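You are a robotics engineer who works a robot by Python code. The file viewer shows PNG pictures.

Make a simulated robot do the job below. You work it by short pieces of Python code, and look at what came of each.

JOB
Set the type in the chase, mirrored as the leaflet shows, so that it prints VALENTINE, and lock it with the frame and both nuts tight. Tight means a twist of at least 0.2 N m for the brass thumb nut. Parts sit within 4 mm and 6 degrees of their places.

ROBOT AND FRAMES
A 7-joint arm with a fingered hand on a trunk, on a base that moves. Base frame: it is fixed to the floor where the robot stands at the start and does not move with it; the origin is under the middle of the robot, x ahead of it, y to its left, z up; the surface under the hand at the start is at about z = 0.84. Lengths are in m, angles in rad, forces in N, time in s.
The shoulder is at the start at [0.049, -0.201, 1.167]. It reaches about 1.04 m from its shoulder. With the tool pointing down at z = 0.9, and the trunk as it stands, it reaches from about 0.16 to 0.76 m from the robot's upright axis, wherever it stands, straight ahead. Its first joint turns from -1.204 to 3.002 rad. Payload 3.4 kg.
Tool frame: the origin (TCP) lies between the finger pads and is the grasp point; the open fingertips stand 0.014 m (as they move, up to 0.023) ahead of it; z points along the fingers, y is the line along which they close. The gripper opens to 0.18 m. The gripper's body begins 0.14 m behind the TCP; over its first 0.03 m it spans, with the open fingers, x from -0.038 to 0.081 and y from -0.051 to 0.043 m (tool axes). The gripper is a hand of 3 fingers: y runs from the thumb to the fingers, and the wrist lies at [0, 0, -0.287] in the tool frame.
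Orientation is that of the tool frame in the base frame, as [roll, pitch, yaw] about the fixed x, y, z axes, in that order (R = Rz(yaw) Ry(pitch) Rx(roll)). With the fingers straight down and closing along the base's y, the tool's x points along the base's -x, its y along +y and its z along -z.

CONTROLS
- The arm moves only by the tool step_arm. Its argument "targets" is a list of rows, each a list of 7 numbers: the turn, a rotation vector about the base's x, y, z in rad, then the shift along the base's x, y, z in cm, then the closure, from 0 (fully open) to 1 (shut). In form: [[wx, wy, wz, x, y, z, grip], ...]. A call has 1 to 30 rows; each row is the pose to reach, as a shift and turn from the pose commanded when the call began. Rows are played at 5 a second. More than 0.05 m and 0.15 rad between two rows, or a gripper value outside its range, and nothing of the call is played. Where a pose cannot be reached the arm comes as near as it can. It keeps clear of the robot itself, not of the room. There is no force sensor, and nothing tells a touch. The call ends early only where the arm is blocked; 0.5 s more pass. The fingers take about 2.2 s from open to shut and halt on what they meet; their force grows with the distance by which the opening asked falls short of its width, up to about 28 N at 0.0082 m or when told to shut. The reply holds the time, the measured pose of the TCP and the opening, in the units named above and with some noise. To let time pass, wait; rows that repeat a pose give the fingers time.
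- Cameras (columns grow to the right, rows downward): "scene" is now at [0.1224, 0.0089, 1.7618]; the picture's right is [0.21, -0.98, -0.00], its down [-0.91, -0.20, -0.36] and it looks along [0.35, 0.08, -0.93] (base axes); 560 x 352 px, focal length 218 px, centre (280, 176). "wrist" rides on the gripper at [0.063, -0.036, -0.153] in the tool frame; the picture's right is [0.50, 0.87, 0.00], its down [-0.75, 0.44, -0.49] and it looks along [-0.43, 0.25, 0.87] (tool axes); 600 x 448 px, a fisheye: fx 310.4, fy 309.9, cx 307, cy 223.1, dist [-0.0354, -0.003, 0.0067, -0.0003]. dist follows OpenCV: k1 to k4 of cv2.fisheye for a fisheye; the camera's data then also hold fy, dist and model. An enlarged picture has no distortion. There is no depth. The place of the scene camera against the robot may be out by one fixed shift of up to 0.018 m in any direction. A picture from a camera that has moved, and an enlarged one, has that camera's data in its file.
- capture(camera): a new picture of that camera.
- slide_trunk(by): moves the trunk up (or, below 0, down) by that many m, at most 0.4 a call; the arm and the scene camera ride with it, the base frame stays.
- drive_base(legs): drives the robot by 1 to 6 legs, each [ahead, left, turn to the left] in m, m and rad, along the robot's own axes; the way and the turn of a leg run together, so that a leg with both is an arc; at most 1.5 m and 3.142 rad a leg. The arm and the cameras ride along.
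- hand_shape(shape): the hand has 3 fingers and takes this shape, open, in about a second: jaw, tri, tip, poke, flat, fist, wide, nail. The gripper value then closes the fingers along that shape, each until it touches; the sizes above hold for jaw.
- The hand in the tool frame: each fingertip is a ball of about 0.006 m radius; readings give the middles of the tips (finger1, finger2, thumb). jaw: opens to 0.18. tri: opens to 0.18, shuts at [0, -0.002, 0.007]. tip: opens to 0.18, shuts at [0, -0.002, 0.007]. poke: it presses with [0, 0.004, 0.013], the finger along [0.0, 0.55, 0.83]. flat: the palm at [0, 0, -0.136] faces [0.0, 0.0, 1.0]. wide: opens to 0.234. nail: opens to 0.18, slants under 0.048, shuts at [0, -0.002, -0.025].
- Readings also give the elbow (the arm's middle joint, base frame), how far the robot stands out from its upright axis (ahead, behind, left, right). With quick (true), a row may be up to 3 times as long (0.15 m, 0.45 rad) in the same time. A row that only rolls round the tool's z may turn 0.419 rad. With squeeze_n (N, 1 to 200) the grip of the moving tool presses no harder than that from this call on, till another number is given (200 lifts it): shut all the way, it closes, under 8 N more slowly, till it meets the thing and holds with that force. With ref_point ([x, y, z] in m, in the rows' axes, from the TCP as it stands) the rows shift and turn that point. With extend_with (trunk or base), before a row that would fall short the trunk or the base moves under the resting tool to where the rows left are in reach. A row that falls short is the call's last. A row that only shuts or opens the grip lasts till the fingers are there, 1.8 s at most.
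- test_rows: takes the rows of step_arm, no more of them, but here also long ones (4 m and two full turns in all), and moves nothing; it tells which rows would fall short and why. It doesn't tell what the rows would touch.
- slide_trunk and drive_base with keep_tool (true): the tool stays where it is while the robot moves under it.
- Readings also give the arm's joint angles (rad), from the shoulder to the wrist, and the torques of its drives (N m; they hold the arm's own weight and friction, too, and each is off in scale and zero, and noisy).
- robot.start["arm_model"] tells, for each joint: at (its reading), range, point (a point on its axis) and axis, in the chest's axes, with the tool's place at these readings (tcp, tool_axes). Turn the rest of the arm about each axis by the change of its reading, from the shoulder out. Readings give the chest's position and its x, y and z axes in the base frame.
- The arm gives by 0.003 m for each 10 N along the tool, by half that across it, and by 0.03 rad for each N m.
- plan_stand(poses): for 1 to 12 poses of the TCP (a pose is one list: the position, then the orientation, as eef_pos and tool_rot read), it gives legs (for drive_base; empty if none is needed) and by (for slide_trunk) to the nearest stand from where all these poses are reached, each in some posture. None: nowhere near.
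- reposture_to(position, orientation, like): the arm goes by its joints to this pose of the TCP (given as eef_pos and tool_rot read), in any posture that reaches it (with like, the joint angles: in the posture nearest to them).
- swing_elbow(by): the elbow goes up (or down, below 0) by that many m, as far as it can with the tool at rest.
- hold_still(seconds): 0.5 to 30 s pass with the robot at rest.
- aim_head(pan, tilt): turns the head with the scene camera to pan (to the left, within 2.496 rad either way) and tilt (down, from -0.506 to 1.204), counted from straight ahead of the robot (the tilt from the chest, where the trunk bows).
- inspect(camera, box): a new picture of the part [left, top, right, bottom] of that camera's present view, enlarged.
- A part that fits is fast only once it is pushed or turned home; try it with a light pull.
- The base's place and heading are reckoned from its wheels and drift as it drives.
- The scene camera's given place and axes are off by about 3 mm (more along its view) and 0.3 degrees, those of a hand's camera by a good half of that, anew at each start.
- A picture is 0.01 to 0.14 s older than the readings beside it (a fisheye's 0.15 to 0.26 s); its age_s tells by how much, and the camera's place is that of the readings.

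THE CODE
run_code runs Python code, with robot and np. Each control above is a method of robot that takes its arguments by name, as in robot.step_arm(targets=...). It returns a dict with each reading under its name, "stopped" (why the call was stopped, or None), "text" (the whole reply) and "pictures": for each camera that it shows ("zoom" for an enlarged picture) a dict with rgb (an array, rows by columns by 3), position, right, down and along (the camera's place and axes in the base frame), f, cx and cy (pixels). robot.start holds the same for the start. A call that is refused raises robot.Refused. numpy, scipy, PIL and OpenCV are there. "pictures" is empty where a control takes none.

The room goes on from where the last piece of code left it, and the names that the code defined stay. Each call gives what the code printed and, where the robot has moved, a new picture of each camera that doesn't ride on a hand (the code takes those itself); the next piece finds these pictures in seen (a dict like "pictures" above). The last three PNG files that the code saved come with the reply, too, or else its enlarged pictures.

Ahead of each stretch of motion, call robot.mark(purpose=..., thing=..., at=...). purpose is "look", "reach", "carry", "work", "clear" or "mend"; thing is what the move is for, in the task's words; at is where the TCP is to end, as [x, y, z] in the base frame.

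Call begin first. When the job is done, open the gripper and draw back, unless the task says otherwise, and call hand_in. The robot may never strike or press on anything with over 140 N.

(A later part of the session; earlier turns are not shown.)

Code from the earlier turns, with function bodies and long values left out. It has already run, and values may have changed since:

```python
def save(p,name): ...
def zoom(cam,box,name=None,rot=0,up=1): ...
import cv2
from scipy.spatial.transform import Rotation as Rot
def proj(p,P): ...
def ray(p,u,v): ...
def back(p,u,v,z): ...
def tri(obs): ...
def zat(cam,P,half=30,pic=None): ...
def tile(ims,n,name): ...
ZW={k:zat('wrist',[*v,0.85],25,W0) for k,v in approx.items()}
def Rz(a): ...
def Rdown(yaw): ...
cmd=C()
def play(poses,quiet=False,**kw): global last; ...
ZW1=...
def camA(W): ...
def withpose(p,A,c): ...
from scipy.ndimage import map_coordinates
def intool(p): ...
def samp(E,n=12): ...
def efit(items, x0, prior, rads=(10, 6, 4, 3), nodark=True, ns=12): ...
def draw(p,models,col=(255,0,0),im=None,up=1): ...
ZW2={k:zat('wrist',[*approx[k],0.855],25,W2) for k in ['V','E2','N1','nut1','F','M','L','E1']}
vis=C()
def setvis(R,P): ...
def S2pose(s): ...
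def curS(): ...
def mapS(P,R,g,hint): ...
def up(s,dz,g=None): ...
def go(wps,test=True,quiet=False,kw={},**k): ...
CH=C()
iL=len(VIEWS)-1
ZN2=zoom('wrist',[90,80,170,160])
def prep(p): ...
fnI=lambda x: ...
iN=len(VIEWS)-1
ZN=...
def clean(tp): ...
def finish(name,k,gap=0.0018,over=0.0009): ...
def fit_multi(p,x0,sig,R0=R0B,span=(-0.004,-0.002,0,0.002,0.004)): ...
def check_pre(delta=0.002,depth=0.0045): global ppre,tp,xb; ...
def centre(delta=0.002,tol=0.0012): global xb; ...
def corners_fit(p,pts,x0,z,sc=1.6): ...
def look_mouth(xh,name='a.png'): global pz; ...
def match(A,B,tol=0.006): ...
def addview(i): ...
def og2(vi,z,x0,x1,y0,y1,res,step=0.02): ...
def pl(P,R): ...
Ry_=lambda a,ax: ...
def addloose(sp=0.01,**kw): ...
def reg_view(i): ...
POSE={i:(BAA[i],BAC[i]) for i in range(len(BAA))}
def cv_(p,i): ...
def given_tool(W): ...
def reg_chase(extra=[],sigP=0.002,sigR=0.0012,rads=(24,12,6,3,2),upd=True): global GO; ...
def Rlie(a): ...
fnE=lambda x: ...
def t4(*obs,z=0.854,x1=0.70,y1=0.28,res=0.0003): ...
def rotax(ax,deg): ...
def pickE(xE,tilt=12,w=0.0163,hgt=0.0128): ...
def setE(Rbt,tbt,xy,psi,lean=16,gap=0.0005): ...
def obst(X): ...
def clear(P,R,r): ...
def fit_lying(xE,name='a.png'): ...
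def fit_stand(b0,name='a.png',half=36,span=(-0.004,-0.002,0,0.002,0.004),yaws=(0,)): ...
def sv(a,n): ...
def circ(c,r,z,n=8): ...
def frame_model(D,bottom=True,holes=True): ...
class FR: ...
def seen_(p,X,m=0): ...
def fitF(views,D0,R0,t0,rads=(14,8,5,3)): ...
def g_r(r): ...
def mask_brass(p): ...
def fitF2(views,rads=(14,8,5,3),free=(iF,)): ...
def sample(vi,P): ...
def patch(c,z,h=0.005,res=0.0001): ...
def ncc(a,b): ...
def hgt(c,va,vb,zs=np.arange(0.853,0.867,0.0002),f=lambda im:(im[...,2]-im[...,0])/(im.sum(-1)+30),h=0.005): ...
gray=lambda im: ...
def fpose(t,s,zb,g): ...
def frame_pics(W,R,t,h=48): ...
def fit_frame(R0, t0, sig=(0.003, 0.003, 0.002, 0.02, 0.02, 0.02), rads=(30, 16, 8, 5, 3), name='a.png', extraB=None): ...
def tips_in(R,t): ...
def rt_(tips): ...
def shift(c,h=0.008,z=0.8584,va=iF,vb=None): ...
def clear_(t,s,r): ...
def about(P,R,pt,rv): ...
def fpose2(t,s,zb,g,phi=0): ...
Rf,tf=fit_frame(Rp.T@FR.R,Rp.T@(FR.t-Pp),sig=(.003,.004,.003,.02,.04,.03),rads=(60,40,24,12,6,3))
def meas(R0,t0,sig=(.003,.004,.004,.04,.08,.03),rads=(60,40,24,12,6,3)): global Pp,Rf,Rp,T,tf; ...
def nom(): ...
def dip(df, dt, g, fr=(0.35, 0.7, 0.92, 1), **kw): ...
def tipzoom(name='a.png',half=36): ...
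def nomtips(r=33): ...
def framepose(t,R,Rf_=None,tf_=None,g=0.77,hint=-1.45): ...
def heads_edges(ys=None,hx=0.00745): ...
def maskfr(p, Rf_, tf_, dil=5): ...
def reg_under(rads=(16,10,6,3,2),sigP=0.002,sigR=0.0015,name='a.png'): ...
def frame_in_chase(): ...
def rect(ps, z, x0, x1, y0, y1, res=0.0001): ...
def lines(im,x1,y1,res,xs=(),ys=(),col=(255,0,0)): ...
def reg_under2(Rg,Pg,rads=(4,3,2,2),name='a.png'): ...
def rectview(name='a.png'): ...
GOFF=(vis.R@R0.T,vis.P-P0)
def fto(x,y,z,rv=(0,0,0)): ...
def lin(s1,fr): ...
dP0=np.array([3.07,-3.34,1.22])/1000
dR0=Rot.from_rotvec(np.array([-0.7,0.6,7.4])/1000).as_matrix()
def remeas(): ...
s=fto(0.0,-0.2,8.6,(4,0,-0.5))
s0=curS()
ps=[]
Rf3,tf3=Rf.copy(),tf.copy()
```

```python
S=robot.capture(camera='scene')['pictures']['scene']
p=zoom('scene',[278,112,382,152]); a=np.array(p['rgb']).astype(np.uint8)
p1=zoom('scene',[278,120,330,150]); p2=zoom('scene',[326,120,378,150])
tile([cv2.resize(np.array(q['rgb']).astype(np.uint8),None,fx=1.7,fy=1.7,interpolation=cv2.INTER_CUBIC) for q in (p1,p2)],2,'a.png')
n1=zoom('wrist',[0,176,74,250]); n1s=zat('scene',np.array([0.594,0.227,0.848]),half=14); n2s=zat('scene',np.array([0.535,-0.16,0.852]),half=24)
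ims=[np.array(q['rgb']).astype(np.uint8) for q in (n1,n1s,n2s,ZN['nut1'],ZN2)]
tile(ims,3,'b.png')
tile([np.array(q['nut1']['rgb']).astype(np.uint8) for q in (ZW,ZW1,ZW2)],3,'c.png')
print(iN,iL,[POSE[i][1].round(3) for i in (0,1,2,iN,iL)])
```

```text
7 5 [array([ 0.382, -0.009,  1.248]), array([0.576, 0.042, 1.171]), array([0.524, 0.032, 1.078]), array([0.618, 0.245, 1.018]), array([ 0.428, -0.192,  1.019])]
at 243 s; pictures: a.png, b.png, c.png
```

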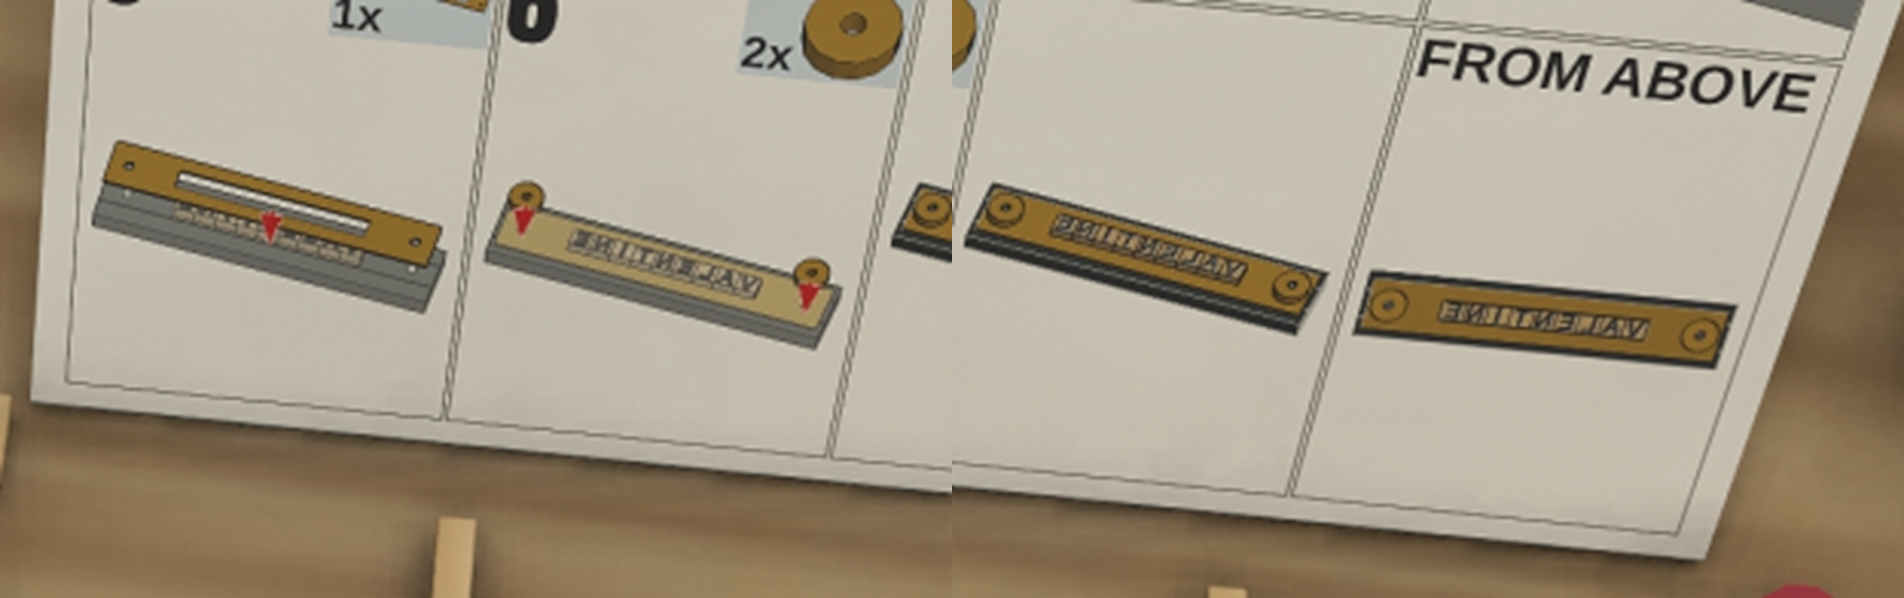

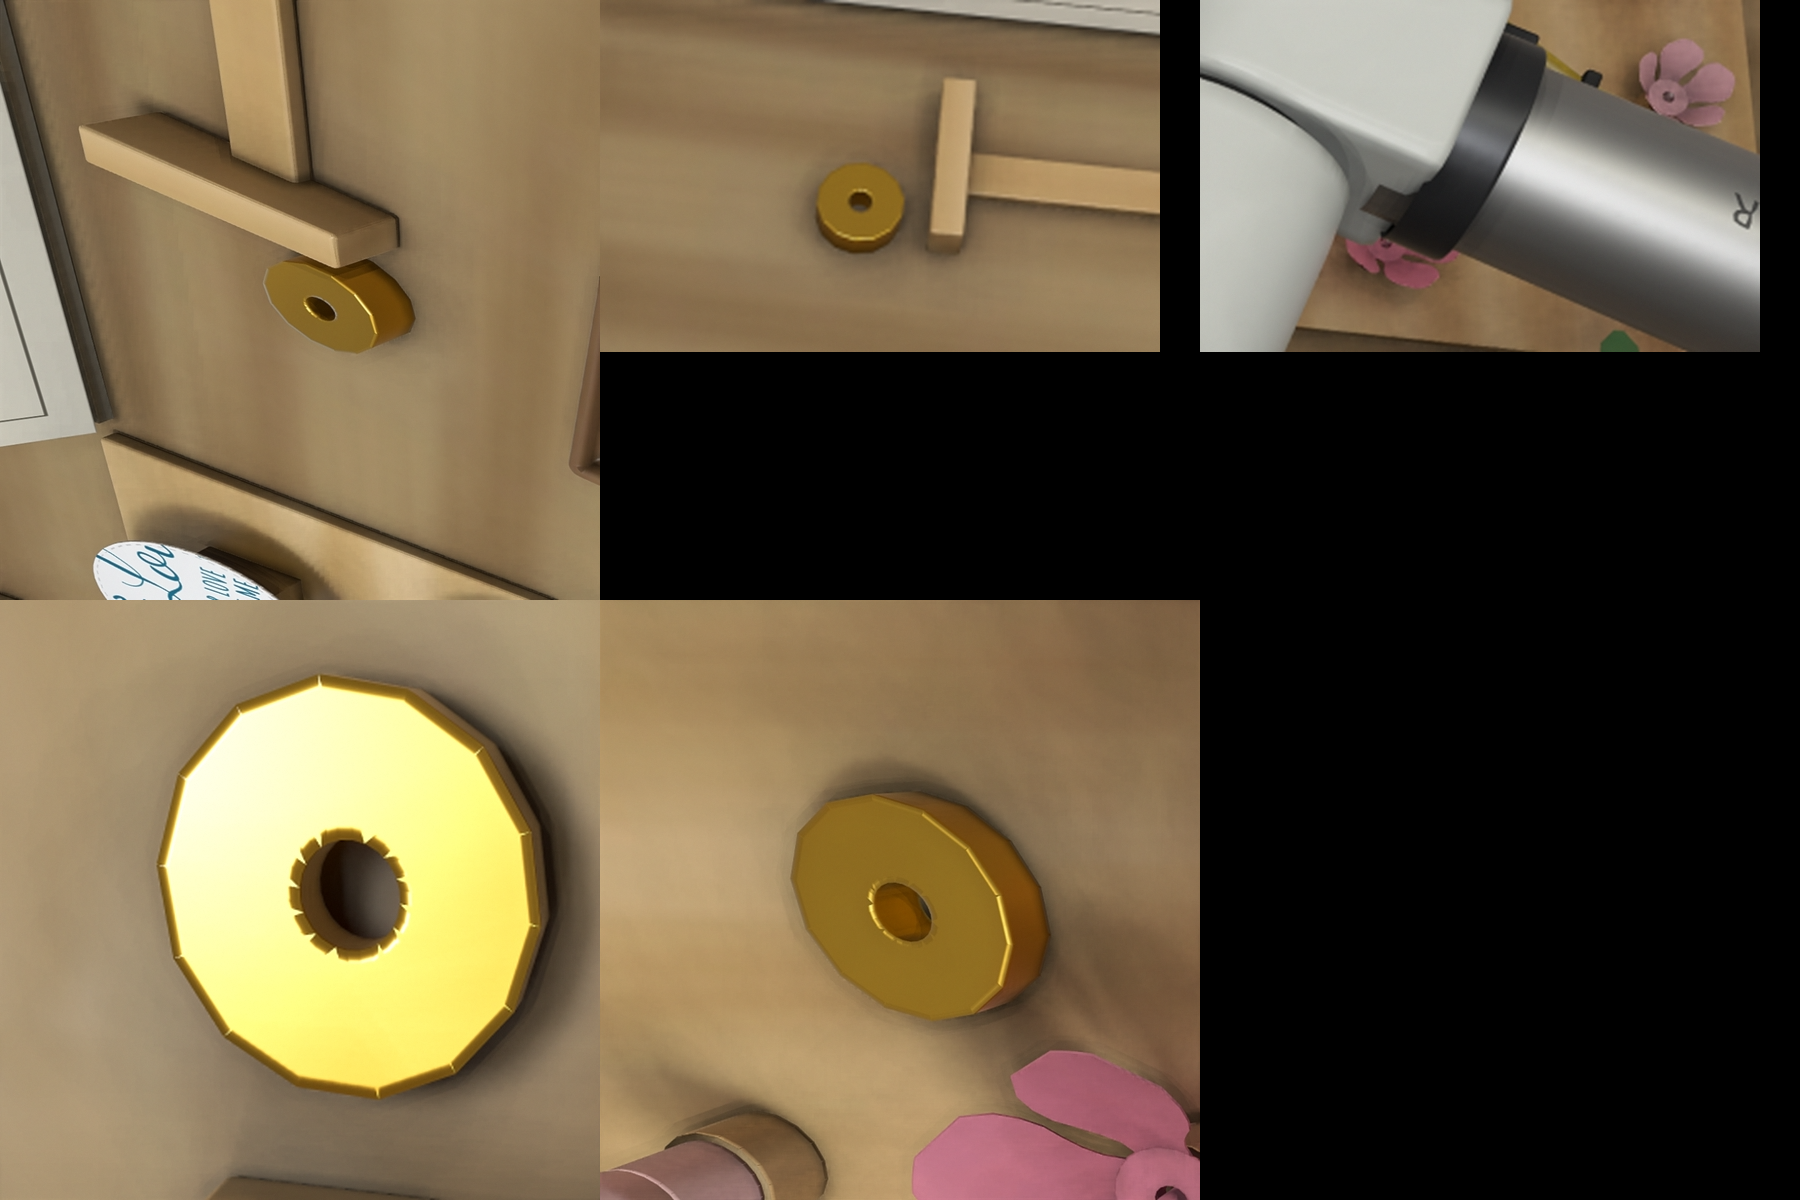

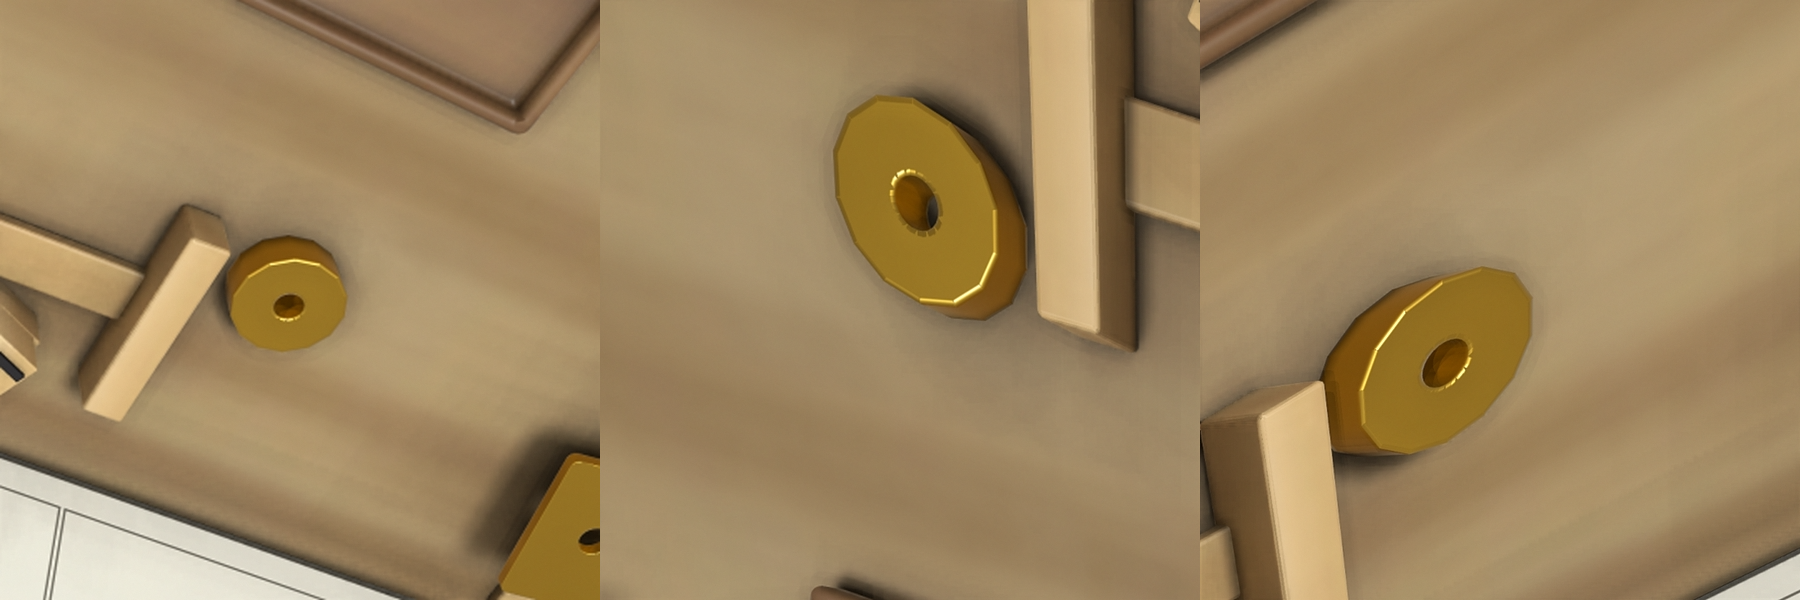

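```python
def nut_model(R_=0.0128,H=0.009,rh=0.0033,n=14,bottom=True):
    a=np.arange(n+1)*2*np.pi/n; A=lambda r,z:np.c_[r*np.cos(a),r*np.sin(a),np.full(n+1,z)]
    E=[]
    for P in [A(R_,0),A(rh,0)]+([A(R_,-H)] if bottom else []): E+=list(zip(P[:-1],P[1:]))
    B=[([-R_*np.cos(t)*.97,-R_*np.sin(t)*.97,-H],[R_*np.cos(t)*.97,R_*np.sin(t)*.97,0]) for t in np.radians([12,28,45,62,78])]
    return E,B
pv=[cv_(ZW['nut1'],0),cv_(ZW1['nut1'],1),cv_(ZW2['nut1'],2),cv_(ZN['nut1'],iN),withpose(intool(n1),vis.R@camA(intool(n1)),vis.P+vis.R@intool(n1)['position'])]
hole=[(289,305),(316,203),(247,363),(349,294),(320,308)]
X,e=tri([(p,*h) for p,h in zip(pv,hole)]); print(X.round(4),np.round(e,4))
X,e=tri([(p,*h) for p,h in list(zip(pv,hole))[:4]]); print(X.round(4),np.round(e,4))
vs=[(320,78),(240,108),(181,175),(160,266),(177,358),(228,435),(300,485),(378,495),(455,470),(510,408),(535,325),(527,233),(480,150),(408,95)]
V=np.array([back(pv[3],u,v,X[2]) for u,v in vs]); c=V.mean(0); print(c,np.linalg.norm(V-c,axis=1).round(4),np.degrees(np.arctan2(V[:,1]-c[1],V[:,0]-c[0])).round(1))
```

```text
[0.5955 0.2279 0.8506] [0.0004 0.0002 0.0001 0.0002 0.0004]
[0.5955 0.2281 0.8502] [0.0002 0.0001 0.0003 0.    ]
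[0.59554389 0.22798657 0.85017361] [0.0128 0.0127 0.0128 0.0128 0.0128 0.0127 0.0128 0.0127 0.0128 0.0126
 0.0126 0.0127 0.0127 0.0127] [ 106.2  131.8  157.9 -176.1 -150.5 -124.5  -98.5  -73.7  -47.5  -21.6
    3.9   29.4   55.2   80.3]
at 243 s; pictures: none, as the robot has not moved
```

```python
def nm(p):
    p={k:v for k,v in p.items() if k not in('gx','gy','teal','dark')}; prep(p); p['teal']=np.zeros_like(p['teal']); return p
pv=[nm(p) for p in pv]
def mkfn(i):
    def fn(x):
        E,B=nut_model(x[4],x[5],x[6]); return E,B,Rz(x[3]),x[:3]+x[7+3*i:10+3*i]
    return fn
x0=np.r_[0.5955,0.2280,0.8502,np.radians(3.6),0.0129,0.009,0.0032,np.zeros(15)]
x=efit([(p,mkfn(i)) for i,p in enumerate(pv)],x0,lambda x:np.r_[x[7:]/0.0002,(x[:7]-x0[:7])/[.002,.002,.002,.2,.001,.002,.001]],rads=(10,6,4,3),nodark=False,ns=4)
print((x[:7]*1000).round(2),(x[7:]*1000).round(2),efit.n,efit.rms)
ims=[draw(p,[mkfn(i)(x)]) for i,p in enumerate(pv)]
N1=x[:7].copy()
# post corners
c1=tri([(pv[0],186,238),(pv[1],500,333),(pv[2],59,414),(pv[4],335,236)]); c2=tri([(pv[0],226,257),(pv[1],438,315),(pv[2],123,383),(pv[4],337,267)])
print(c1[0].round(4),np.round(c1[1],4),c2[0].round(4),np.round(c2[1],4))
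c3=tri([(pv[0],83,408),(pv[4],80,128)]); c4=tri([(pv[0],121,421),(pv[4],87,161)]); print(c3,c4)
p2=nm(cv_(ZN2,iL)); 
for z in (0.853,0.854,0.855,0.856): print(z,back(p2,301,311,z).round(4),np.linalg.norm(back(p2,192,280,z)-back(p2,411,345,z)))
tile(ims,3,'a.png')
```

```text
[595.45 227.89 850.67  63.    12.93   8.72   3.42] [-0.19 -0.04 -0.15  0.01 -0.1  -0.11 -0.1  -0.2  -0.18  0.15  0.19  0.3
  0.12  0.16  0.15] 701 0.5077316802260797
[0.5882 0.1955 0.8561] [0.0006 0.0004 0.0004 0.0005] [0.5877 0.2052 0.8561] [0.0006 0.0003 0.0001 0.0004]
(array([0.6378651 , 0.200793  , 0.85722158]), [np.float64(0.00023009545600704813), np.float64(0.00023009545600703903)]) (array([0.63738243, 0.21025245, 0.85676174]), [np.float64(0.00019039816599135582), np.float64(0.00019039816599158022)])
0.853 [ 0.5381 -0.1599  0.853 ] 0.025844323835564273
0.854 [ 0.5374 -0.1601  0.854 ] 0.025688674105708135
0.855 [ 0.5367 -0.1603  0.855 ] 0.025533024375851993
0.856 [ 0.5361 -0.1605  0.856 ] 0.025377374645995748
at 243 s; pictures: a.png
```

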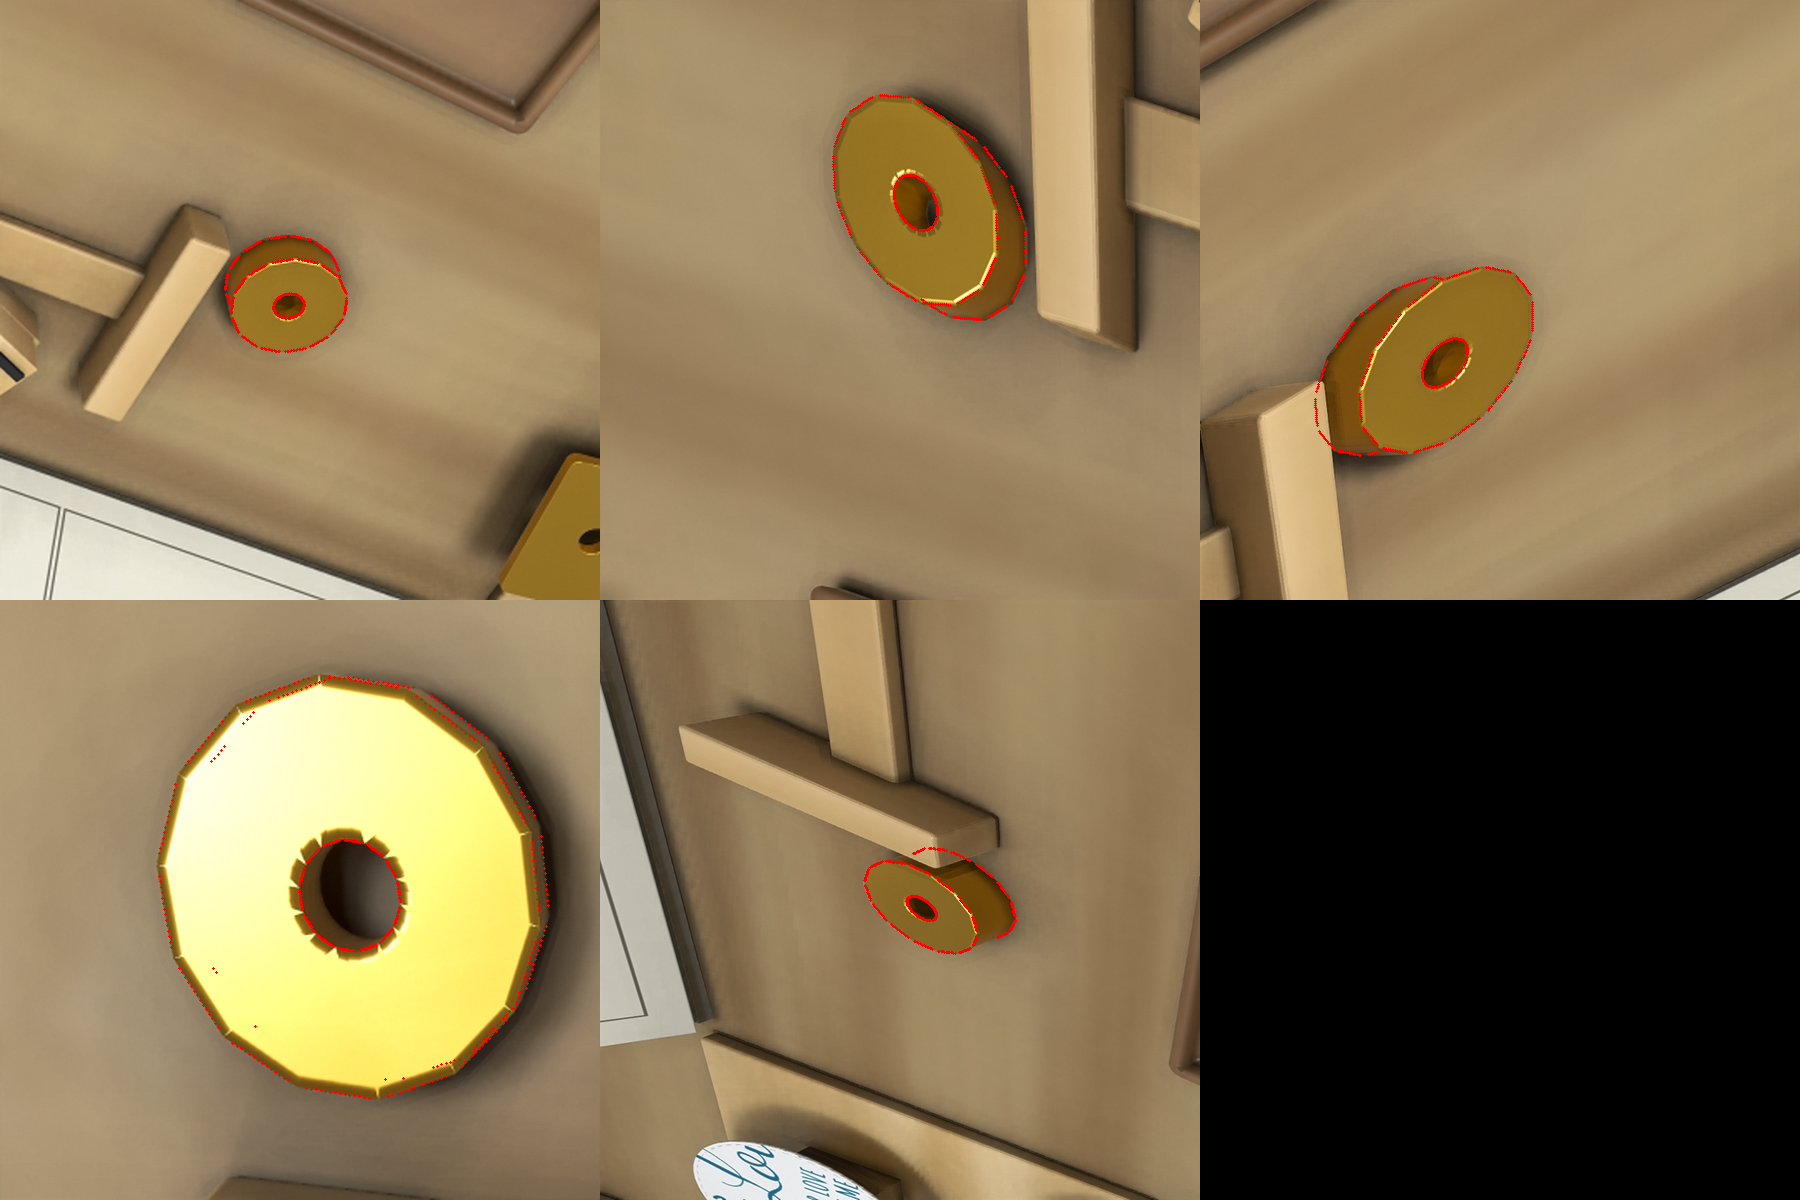

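```python
robot.mark(purpose='clear',thing='frame',at=[float(v) for v in cmd.P+[0,0,0.004]])
P0=cmd.P.copy()
r=play([(P0+[0,0,dz/1000],cmd.R,0.64) for dz in (0.4,1.2,2.5,3.5,4,4)])
dP0,dR0=vis.dP.copy(),vis.dR.copy()
R_=vis.dR.T@cmd.R; P_=cmd.P-vis.dP
meas(R_.T@CH.R,R_.T@(CH.t+[0,0,0.0033]-P_),rads=(40,24,12,6,3))
reg_under2(dR0.T@cmd.R,cmd.P-dP0,rads=(12,8,5,3,2,2)); frame_in_chase(); rectview(); save(fit_frame.W,'w.png')
```

```text
t 245.9 stop None pos [0.3806, 0.0426, 0.8753] rot [-3.074, 0.012, -1.481] w 0.0653 
 tips [[0.0343, 0.0202, 0.0066], [-0.0331, 0.0187, 0.007], [-0.0001, -0.0391, 0.007]] 
 q [1.806, 0.979, -1.745, 2.26, -1.607, 1.443, 1.194] tq [17.9, -2.53, 8.33, -1.12, 0.9, -0.04, -0.06] 
 cmd [0.383  0.043  0.8754] [-3.073  0.012 -1.475] 0.64 chest [0.0313, 0.1914, 1.1723] elbow [0.2916, -0.306, 1.1961]
frame fit [ 0.34  0.04  0.46  4.96 -1.21 -1.81] 662 0.63
tips in frame coords (t,s,z) mm
 [[-30.21 -33.41   3.87]
 [-28.46  33.99   3.92]
 [ 29.09   0.77   7.73]]
t 245.9 frame in map [0.3906 0.0464 0.8631] [ 0.005  -0.0012  0.0905]
reg: shift mm [ 0.44 -0.53 -0.62] mrad [-0.   0.   0.4] 252 0.36
vis [0.3806 0.0457 0.8745] [-3.0716  0.01   -1.4834] cmd-vis mm [ 2.4  -2.67  0.98] mrad [2.3 2.1 8.4]
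frame in chase mm [ 0.73 -0.52  3.14] mrad [ 4.9 -1.2 -1.4] holes [[0.89, 110.32, 0.42], [0.57, -111.32, -0.67]]
at 246 s; pictures: scene, a.png, w.png
```

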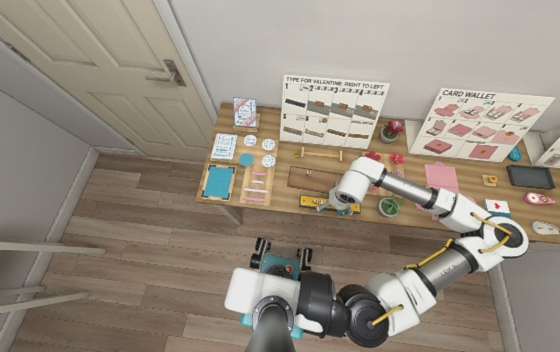

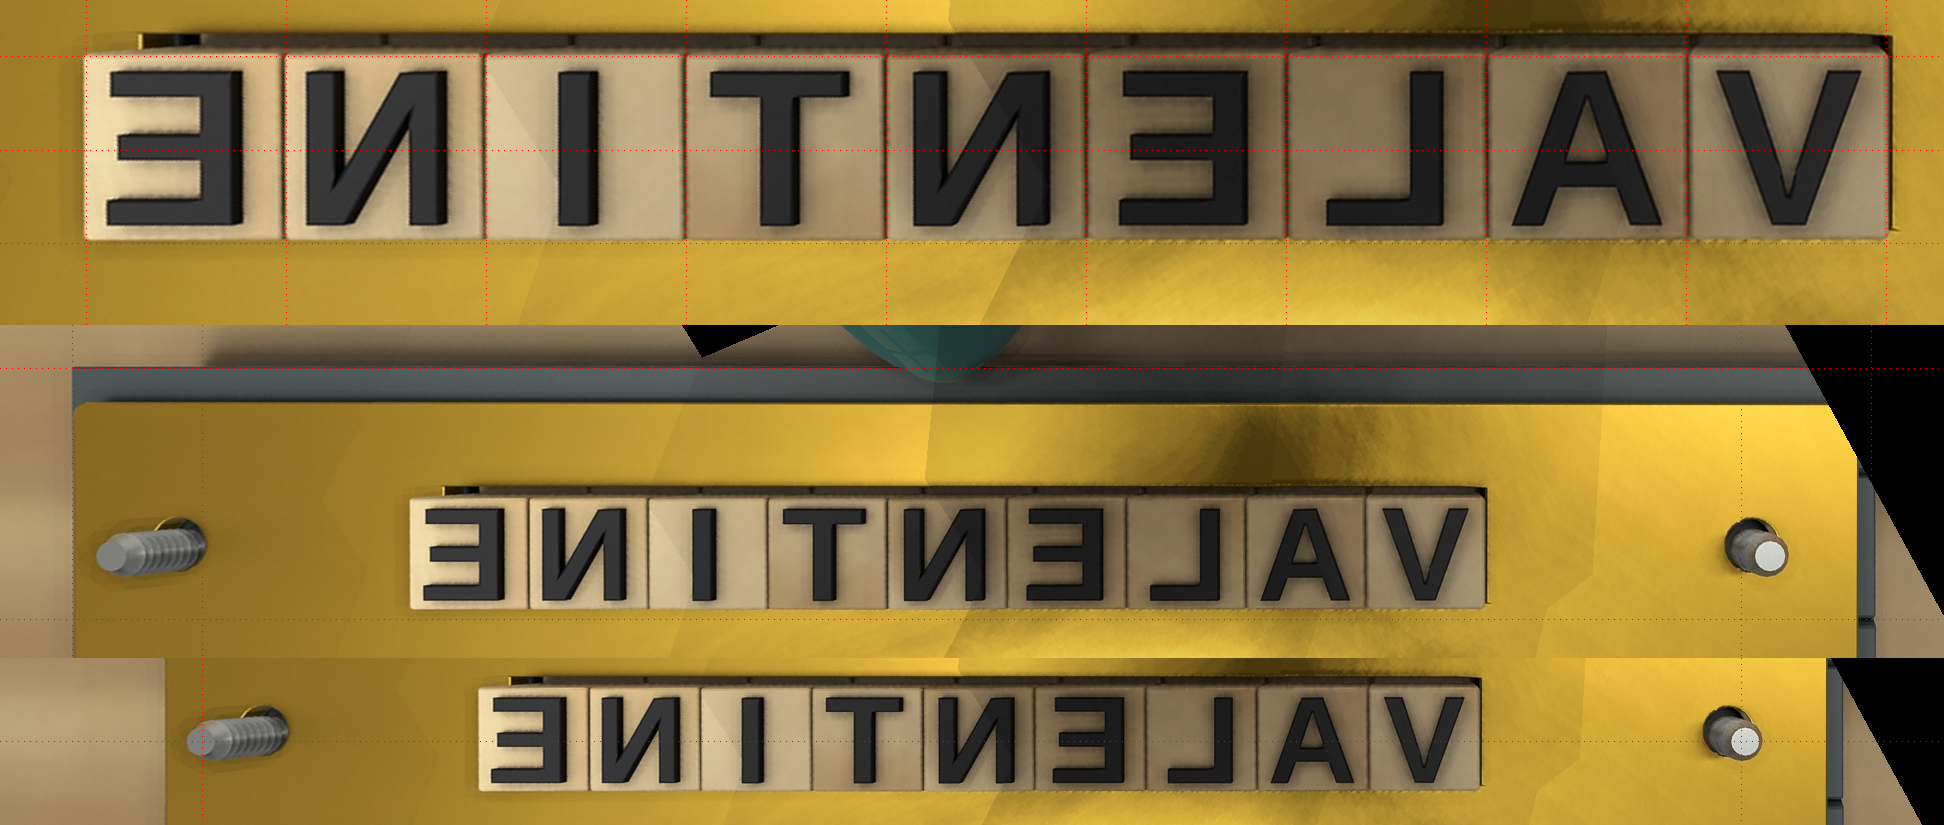

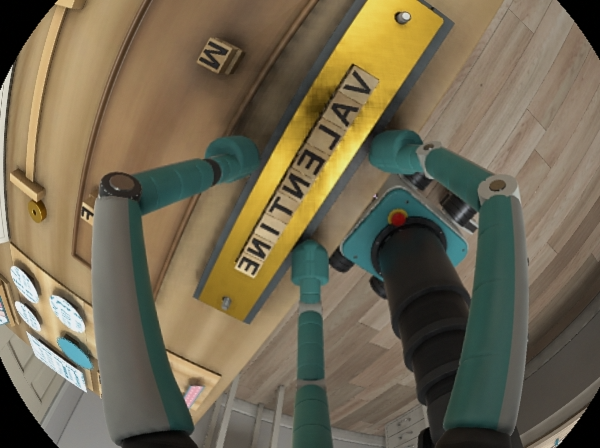

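```python
NR,NH,NRH=0.01293,0.0089,0.0034
visCH=(vis.dP.copy(),vis.dR.copy())
vis.dP=np.array([0.0033,-0.0008,0.0014]); vis.dR=Rot.from_rotvec([0.0015,-0.003,0.003]).as_matrix()
g24=g_r(0.024)
sN=mapS([N1[0],N1[1],N1[2]+0.030],Rdown(np.radians(20)),g24,0.3)
s0=curS(); sA=up(s0,0.036); sA[:2]+=[0.004,0.003]
sB=up(sN,0.028); sB[:2]+=[-0.012,-0.010]
robot.mark(purpose='reach',thing='brass thumb nut',at=[float(N1[0]),float(N1[1]),float(N1[2]+0.004)])
r=go([sA,sB,sN],v0=0.008,settle=3,blend=0.02)
def fit_nut(R0,t0,sig=(.003,.003,.003,.01,.01,.3),rads=(40,24,12,6,3),half=42,name='a.png',bottom=True,extra=[]):
    W=robot.capture(camera='wrist')['pictures']['wrist']; u,v=proj(intool(W),t0)
    p=intool(zoom('wrist',[int(u-half),int(v-half),int(u+half),int(v+half)])); prep(p)
    hsv=cv2.cvtColor(np.asarray(p['rgb']).astype(np.uint8),cv2.COLOR_RGB2HSV)
    p['teal']=cv2.dilate(((hsv[...,0]>60)&(hsv[...,0]<100)&(hsv[...,1]>60)).astype(np.uint8),np.ones((11,11)))>0
    E,B=nut_model(NR,NH,NRH,bottom=bottom); best=None
    fn=lambda x:(E,B,R0@Rot.from_rotvec([x[3],x[4],0]).as_matrix()@Rz(x[5]),t0+R0@x[:3])
    x=efit([(p,fn)],np.zeros(6),lambda x:x/np.array(sig),rads=rads,nodark=False,ns=6)
    print('nut fit',(x*1000).round(2),efit.n,round(efit.rms,2)); fit_nut.W=W; fit_nut.p=p; fit_nut.im=draw(p,[fn(x)]+extra,up=1.6); sv(fit_nut.im,name)
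    return fn(x)[2:]
R_=vis.dR.T@cmd.R; P_=cmd.P-vis.dP
Rn,tn=fit_nut(R_.T@Rz(N1[3]),R_.T@(N1[:3]-P_)); print((tn*1000).round(2)); save(fit_nut.W,'w.png')
```

```text
t 250.4 stop None pos [0.5953, 0.2284, 0.8801] rot [-3.14, -0.004, 0.349] w 0.0366 
 tips [[0.0203, 0.0129, 0.0076], [-0.0213, 0.0118, 0.0069], [0.0005, -0.0239, 0.0064]] 
 q [1.738, 0.3, -1.667, 1.302, -1.492, 1.511, -0.923] tq [28.19, -1.0, 9.44, -1.2, 0.85, -0.11, -0.06] 
 cmd [0.5987 0.2271 0.8821] [-3.141 -0.003  0.352] 0.802 chest [0.0343, 0.1954, 1.1667] elbow [0.4247, -0.0881, 1.1892]
nut fit [ -0.98  -2.15  -5.16  35.22 -34.91  -4.66] 210 0.95
[-1.54  1.78 35.16]
at 250 s; pictures: scene, a.png, w.png
```

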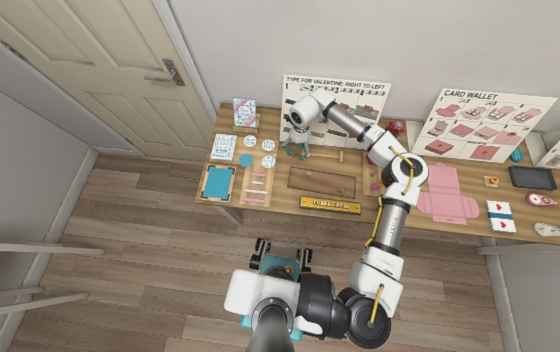

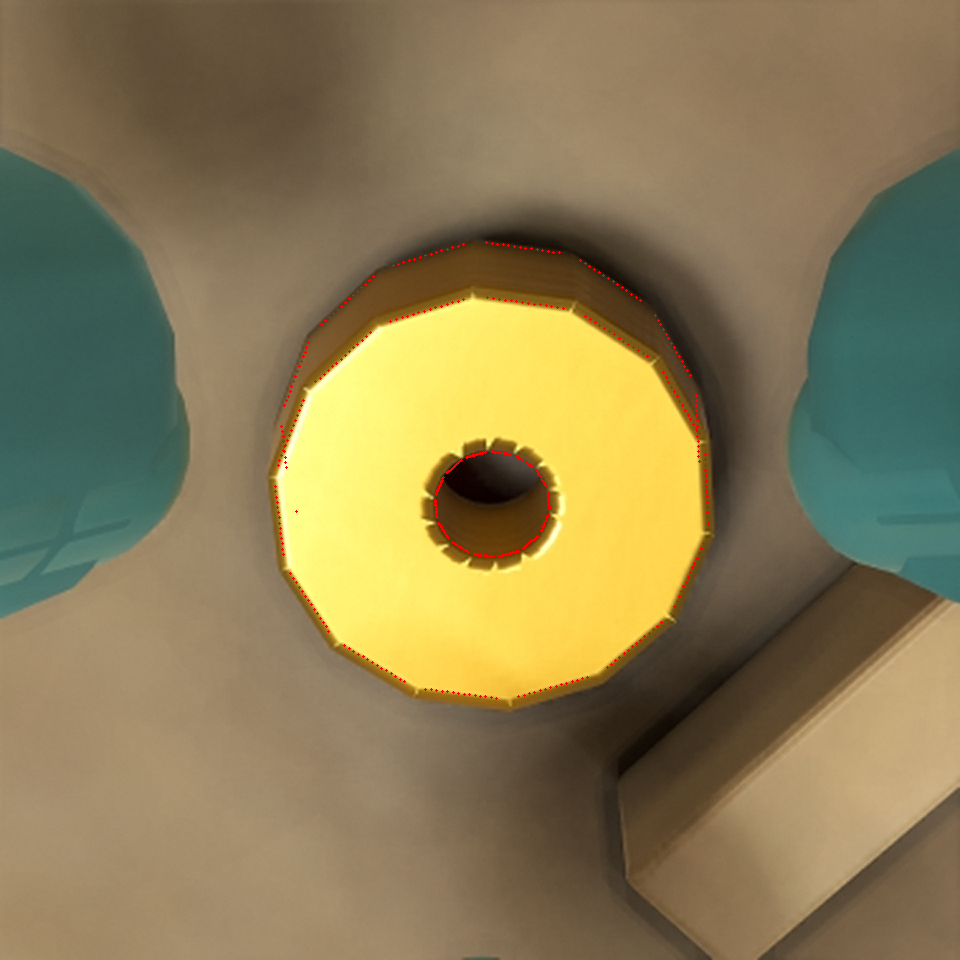

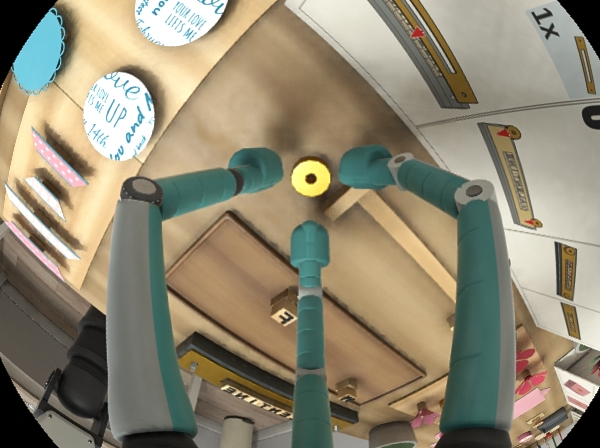

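```python
def nut_model2(R_,H,rh,c,n=14):
    a=np.arange(n+1)*2*np.pi/n; A=lambda r,z:np.c_[r*np.cos(a),r*np.sin(a),np.full(n+1,z)]
    return dict(top=A(R_-c,0),up=A(R_,-c),lo=A(R_,-H+c),hc=A(rh+c,0),hi=A(rh,-c),hb=A(rh,-H+c))
def nut_edges(D,R,t,cam):
    # only the edges that face or outline towards the camera
    M=nut_model2(*D); c=R.T@(cam-t); E=[]; n=14; keep=[]
    for i in range(n):
        a=(i+.5)*2*np.pi/n; e=np.array([np.cos(a),np.sin(a),0]); m=(M['up'][i]+M['up'][i+1])/2; d=(c-m)/np.linalg.norm(c-m); f=d@e
        keep.append(('top',i))
        if f<0 or f>0.12: keep.append(('up',i))
        if f>0.12: keep.append(('lo',i))
        keep.append(('hc',i)); keep.append(('hi',i))
    return keep
def nut_E(D,keep):
    M=nut_model2(*D); return [(M[k][i],M[k][i+1]) for k,i in keep]
D0=np.array([0.0130,0.0094,0.00335,0.0005])
pz=fit_nut.p; Rt=vis.dR.T@cmd.R; Pt=cmd.P-vis.dP
p6=nm(withpose(pz,Rt@camA(pz),Pt+Rt@pz['position'])); 
pv6=pv[:4]+[p6]
keeps=[nut_edges(D0,Rz(N1[3]),N1[:3],p['position']) for p in pv6]
for i in (0,1,2): keeps[i]=[k for k in keeps[i] if k[0] in('up','lo','hi')]
def mkfn(i):
    def fn(x): return nut_E(x[4:8],keeps[i]),[],Rz(x[3]),x[:3]+x[8+3*i:11+3*i]
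    return fn
x0=np.r_[N1[:3]+[0,0,0.0002],N1[3],D0,np.zeros(15)]
d=back(p6,494/1.6,504/1.6,N1[2])-N1[:3]; x0[20:23]=d; print(d)
sg=np.r_[[0.0002]*12,[0.003]*3]
x=efit([(p,mkfn(i)) for i,p in enumerate(pv6)],x0,lambda x:np.r_[x[8:]/sg,(x[:8]-x0[:8])/[.002,.002,.002,.2,.001,.002,.001,.0003]],rads=(4,3,2.5,2),nodark=False,ns=4)
print((x[:8]*1000).round(3),(x[8:]*1000).round(2).reshape(-1,3),efit.n,efit.rms)
tile([draw(p,[mkfn(i)(x)],up=1.5) for i,p in list(enumerate(pv6))[3:]],2,'a.png')
```

```text
[ 0.00051395 -0.00069189  0.        ]
[595.464 227.991 850.861  63.405  12.922   9.971   3.427   0.581] [[-0.03  0.03 -0.05]
 [ 0.01 -0.02 -0.03]
 [-0.01 -0.06 -0.08]
 [ 0.03  0.06  0.15]
 [ 0.31 -0.72  0.2 ]] 825 0.6335591064430689
at 250 s; pictures: a.png
```

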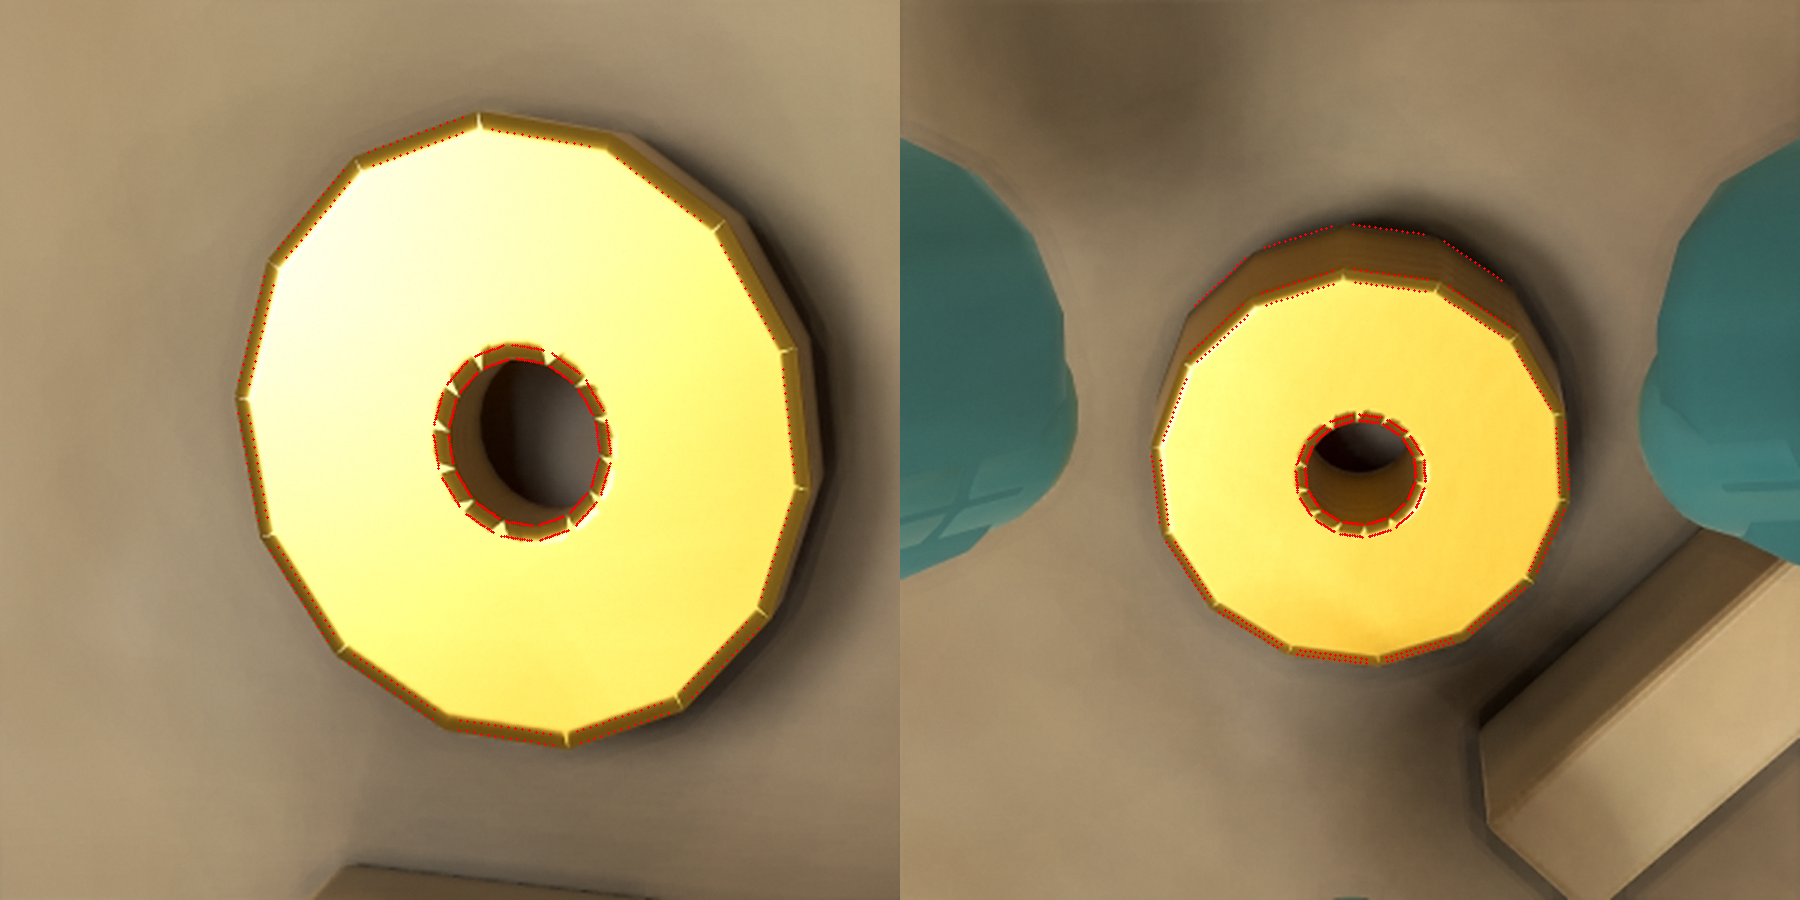

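```python
ND=x[4:8].copy(); N1[:3]=x[:3]; off=x[20:23].copy()
def fit_nut(R0,t0,sig=(.002,.002,.002,.01,.01,.3),rads=(20,12,6,4,3,2),half=42,name='a.png',coarse=True,kinds=('top','up','lo','hc','hi'),pic=None):
    if pic is None:
        W=robot.capture(camera='wrist')['pictures']['wrist']; u,v=proj(intool(W),t0)
        p=intool(zoom('wrist',[int(u-half),int(v-half),int(u+half),int(v+half)])); fit_nut.W=W
    else: p=pic
    prep(p); hsv=cv2.cvtColor(np.asarray(p['rgb']).astype(np.uint8),cv2.COLOR_RGB2HSV)
    p['teal']=cv2.dilate(((hsv[...,0]>60)&(hsv[...,0]<100)&(hsv[...,1]>60)).astype(np.uint8),np.ones((11,11)))>0
    pose=lambda x:(R0@Rot.from_rotvec([x[3],x[4],0]).as_matrix()@Rz(x[5]),t0+R0@x[:3])
    # grid search on the edge strength, then refine
    G=np.sqrt((p['gx']**2+p['gy']**2).sum(2)); G=np.minimum(G,0.06); G[p['teal']]=0.012
    x=np.zeros(6)
    def score(x,Gs):
        R,t=pose(x); kp=[k for k in nut_edges(ND,R,t,p['position']) if k[0] in kinds]; X,_=samp(nut_E(ND,kp),5); uv=proj(p,X@R.T+t)
        return map_coordinates(Gs,[uv[:,1],uv[:,0]],order=1,mode='nearest').mean()
    if coarse:
        Gs=cv2.GaussianBlur(G,(0,0),3); kp=[k for k in nut_edges(ND,R0,t0,p['position']) if k[0] in kinds]; X,_=samp(nut_E(ND,kp),3); best=(-1,)
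        for yw in np.radians(np.arange(-12.86,12.8,4.29)):
            uv=proj(p,X@(R0@Rz(yw)).T+t0); ds=np.arange(-90,91,3.); DU,DV=np.meshgrid(ds,ds)
            sc=map_coordinates(Gs,[uv[None,:,1]+DV.reshape(-1,1),uv[None,:,0]+DU.reshape(-1,1)],order=1,mode='nearest').mean(1); k=sc.argmax()
            if sc[k]>best[0]: best=(sc[k],yw,DU.ravel()[k],DV.ravel()[k])
        c=proj(p,t0); d=ray(p,c[0]+best[2],c[1]+best[3]); n=R0[:,2]; t1=p['position']+d*((t0-p['position'])@n)/(d@n)
        x[:3]=R0.T@(t1-t0); x[5]=best[1]
    from scipy.optimize import minimize
    sg=np.array(sig); 
    for sm in (2.0,1.0):
        Gs=cv2.GaussianBlur(G,(0,0),sm); sc_=np.array([.0002,.0002,.001,min(sg[3],.02),min(sg[4],.02),.03])
        o=minimize(lambda y:-score(x+y*sc_,Gs)/0.0006+0.5*(((x+y*sc_)/sg)[2:5]**2).sum(),np.zeros(6),method='Powell',options=dict(xtol=1e-2,ftol=1e-4)); x=x+o.x*sc_
    R,t=pose(x); kp=[k for k in nut_edges(ND,R,t,p['position']) if k[0] in kinds]; E=nut_E(ND,kp); fn=lambda x:(E,[],*pose(x))
    x=efit([(p,fn)],x,lambda x:x/sg,rads=(3,2.5,2),nodark=False,ns=6)
    print('nut fit',(x*1000).round(2),efit.n,round(efit.rms,2),'in tool',(pose(x)[1]*1000).round(2)); fit_nut.p=p
    im=cv2.resize(np.array(p['rgb']).astype(np.uint8),None,fx=1.6,fy=1.6,interpolation=cv2.INTER_CUBIC); R,t=pose(x); X,_=samp(E,4)
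    for u,v in (proj(p,X@R.T+t)+.5)*1.6-.5: cv2.circle(im,(int(round(u)),int(round(v))),1,(255,0,0),-1)
    fit_nut.im=im; sv(im,name); return pose(x)
Rn,tn=fit_nut(R_.T@Rz(N1[3]),R_.T@(N1[:3]-P_),sig=(.002,.002,.002,.005,.005,.3),pic=pz)
setvis(R_,N1[:3]-R_@tn)
sG=mapS(N1[:3]+[0,0,0.0032],Rdown(np.radians(20)),g24,0.3); print((sG-curS()).round(4))
```

```text
nut fit [  0.27  -0.7    0.17 -13.66  -0.45   0.16] 347 0.79 in tool [ 0.11  0.65 29.64]
vis [0.5951 0.2286 0.8805] [3.1416 0.     0.3491] cmd-vis mm [ 3.61 -1.48  1.57] mrad [ 1.5 -3.   3. ]
[ 0.0003 -0.0006 -0.0264  0.      0.      0.      0.    ]
at 250 s; pictures: a.png
```

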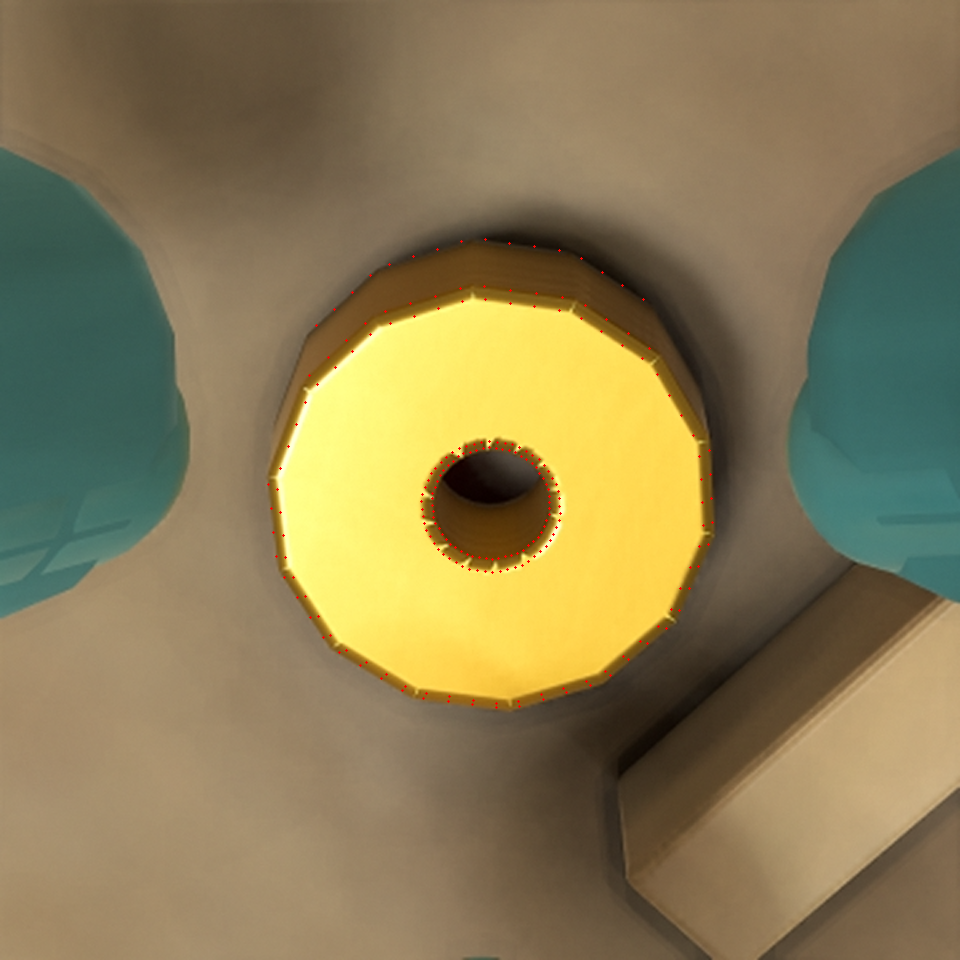

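```python
r=go([sG],v0=0.006,v1=0.002,settle=2)
R_=vis.dR.T@cmd.R; P_=cmd.P-vis.dP
Rn,tn=fit_nut(R_.T@Rz(N1[3]),R_.T@(N1[:3]-P_),sig=(.002,.002,.001,.005,.005,.3),half=50)
```

```text
t 251.7 stop None pos [0.5961, 0.2278, 0.8544] rot [-3.14, -0.004, 0.349] w 0.0366 
 tips [[0.0203, 0.0129, 0.0076], [-0.0213, 0.0118, 0.0069], [0.0005, -0.0239, 0.0064]] 
 q [1.705, 0.298, -1.693, 1.295, -1.511, 1.47, -0.929] tq [28.1, -1.55, 9.39, -1.52, 0.93, -0.07, -0.07] 
 cmd [0.5991 0.2265 0.8556] [-3.141 -0.003  0.352] 0.802 chest [0.0342, 0.194, 1.1693] elbow [0.4245, -0.0846, 1.1791]
nut fit [ -0.44   0.67  -1.6  -15.     4.79  -2.93] 331 0.8 in tool [-0.23 -0.76  4.8 ]
at 252 s; pictures: scene, a.png
```

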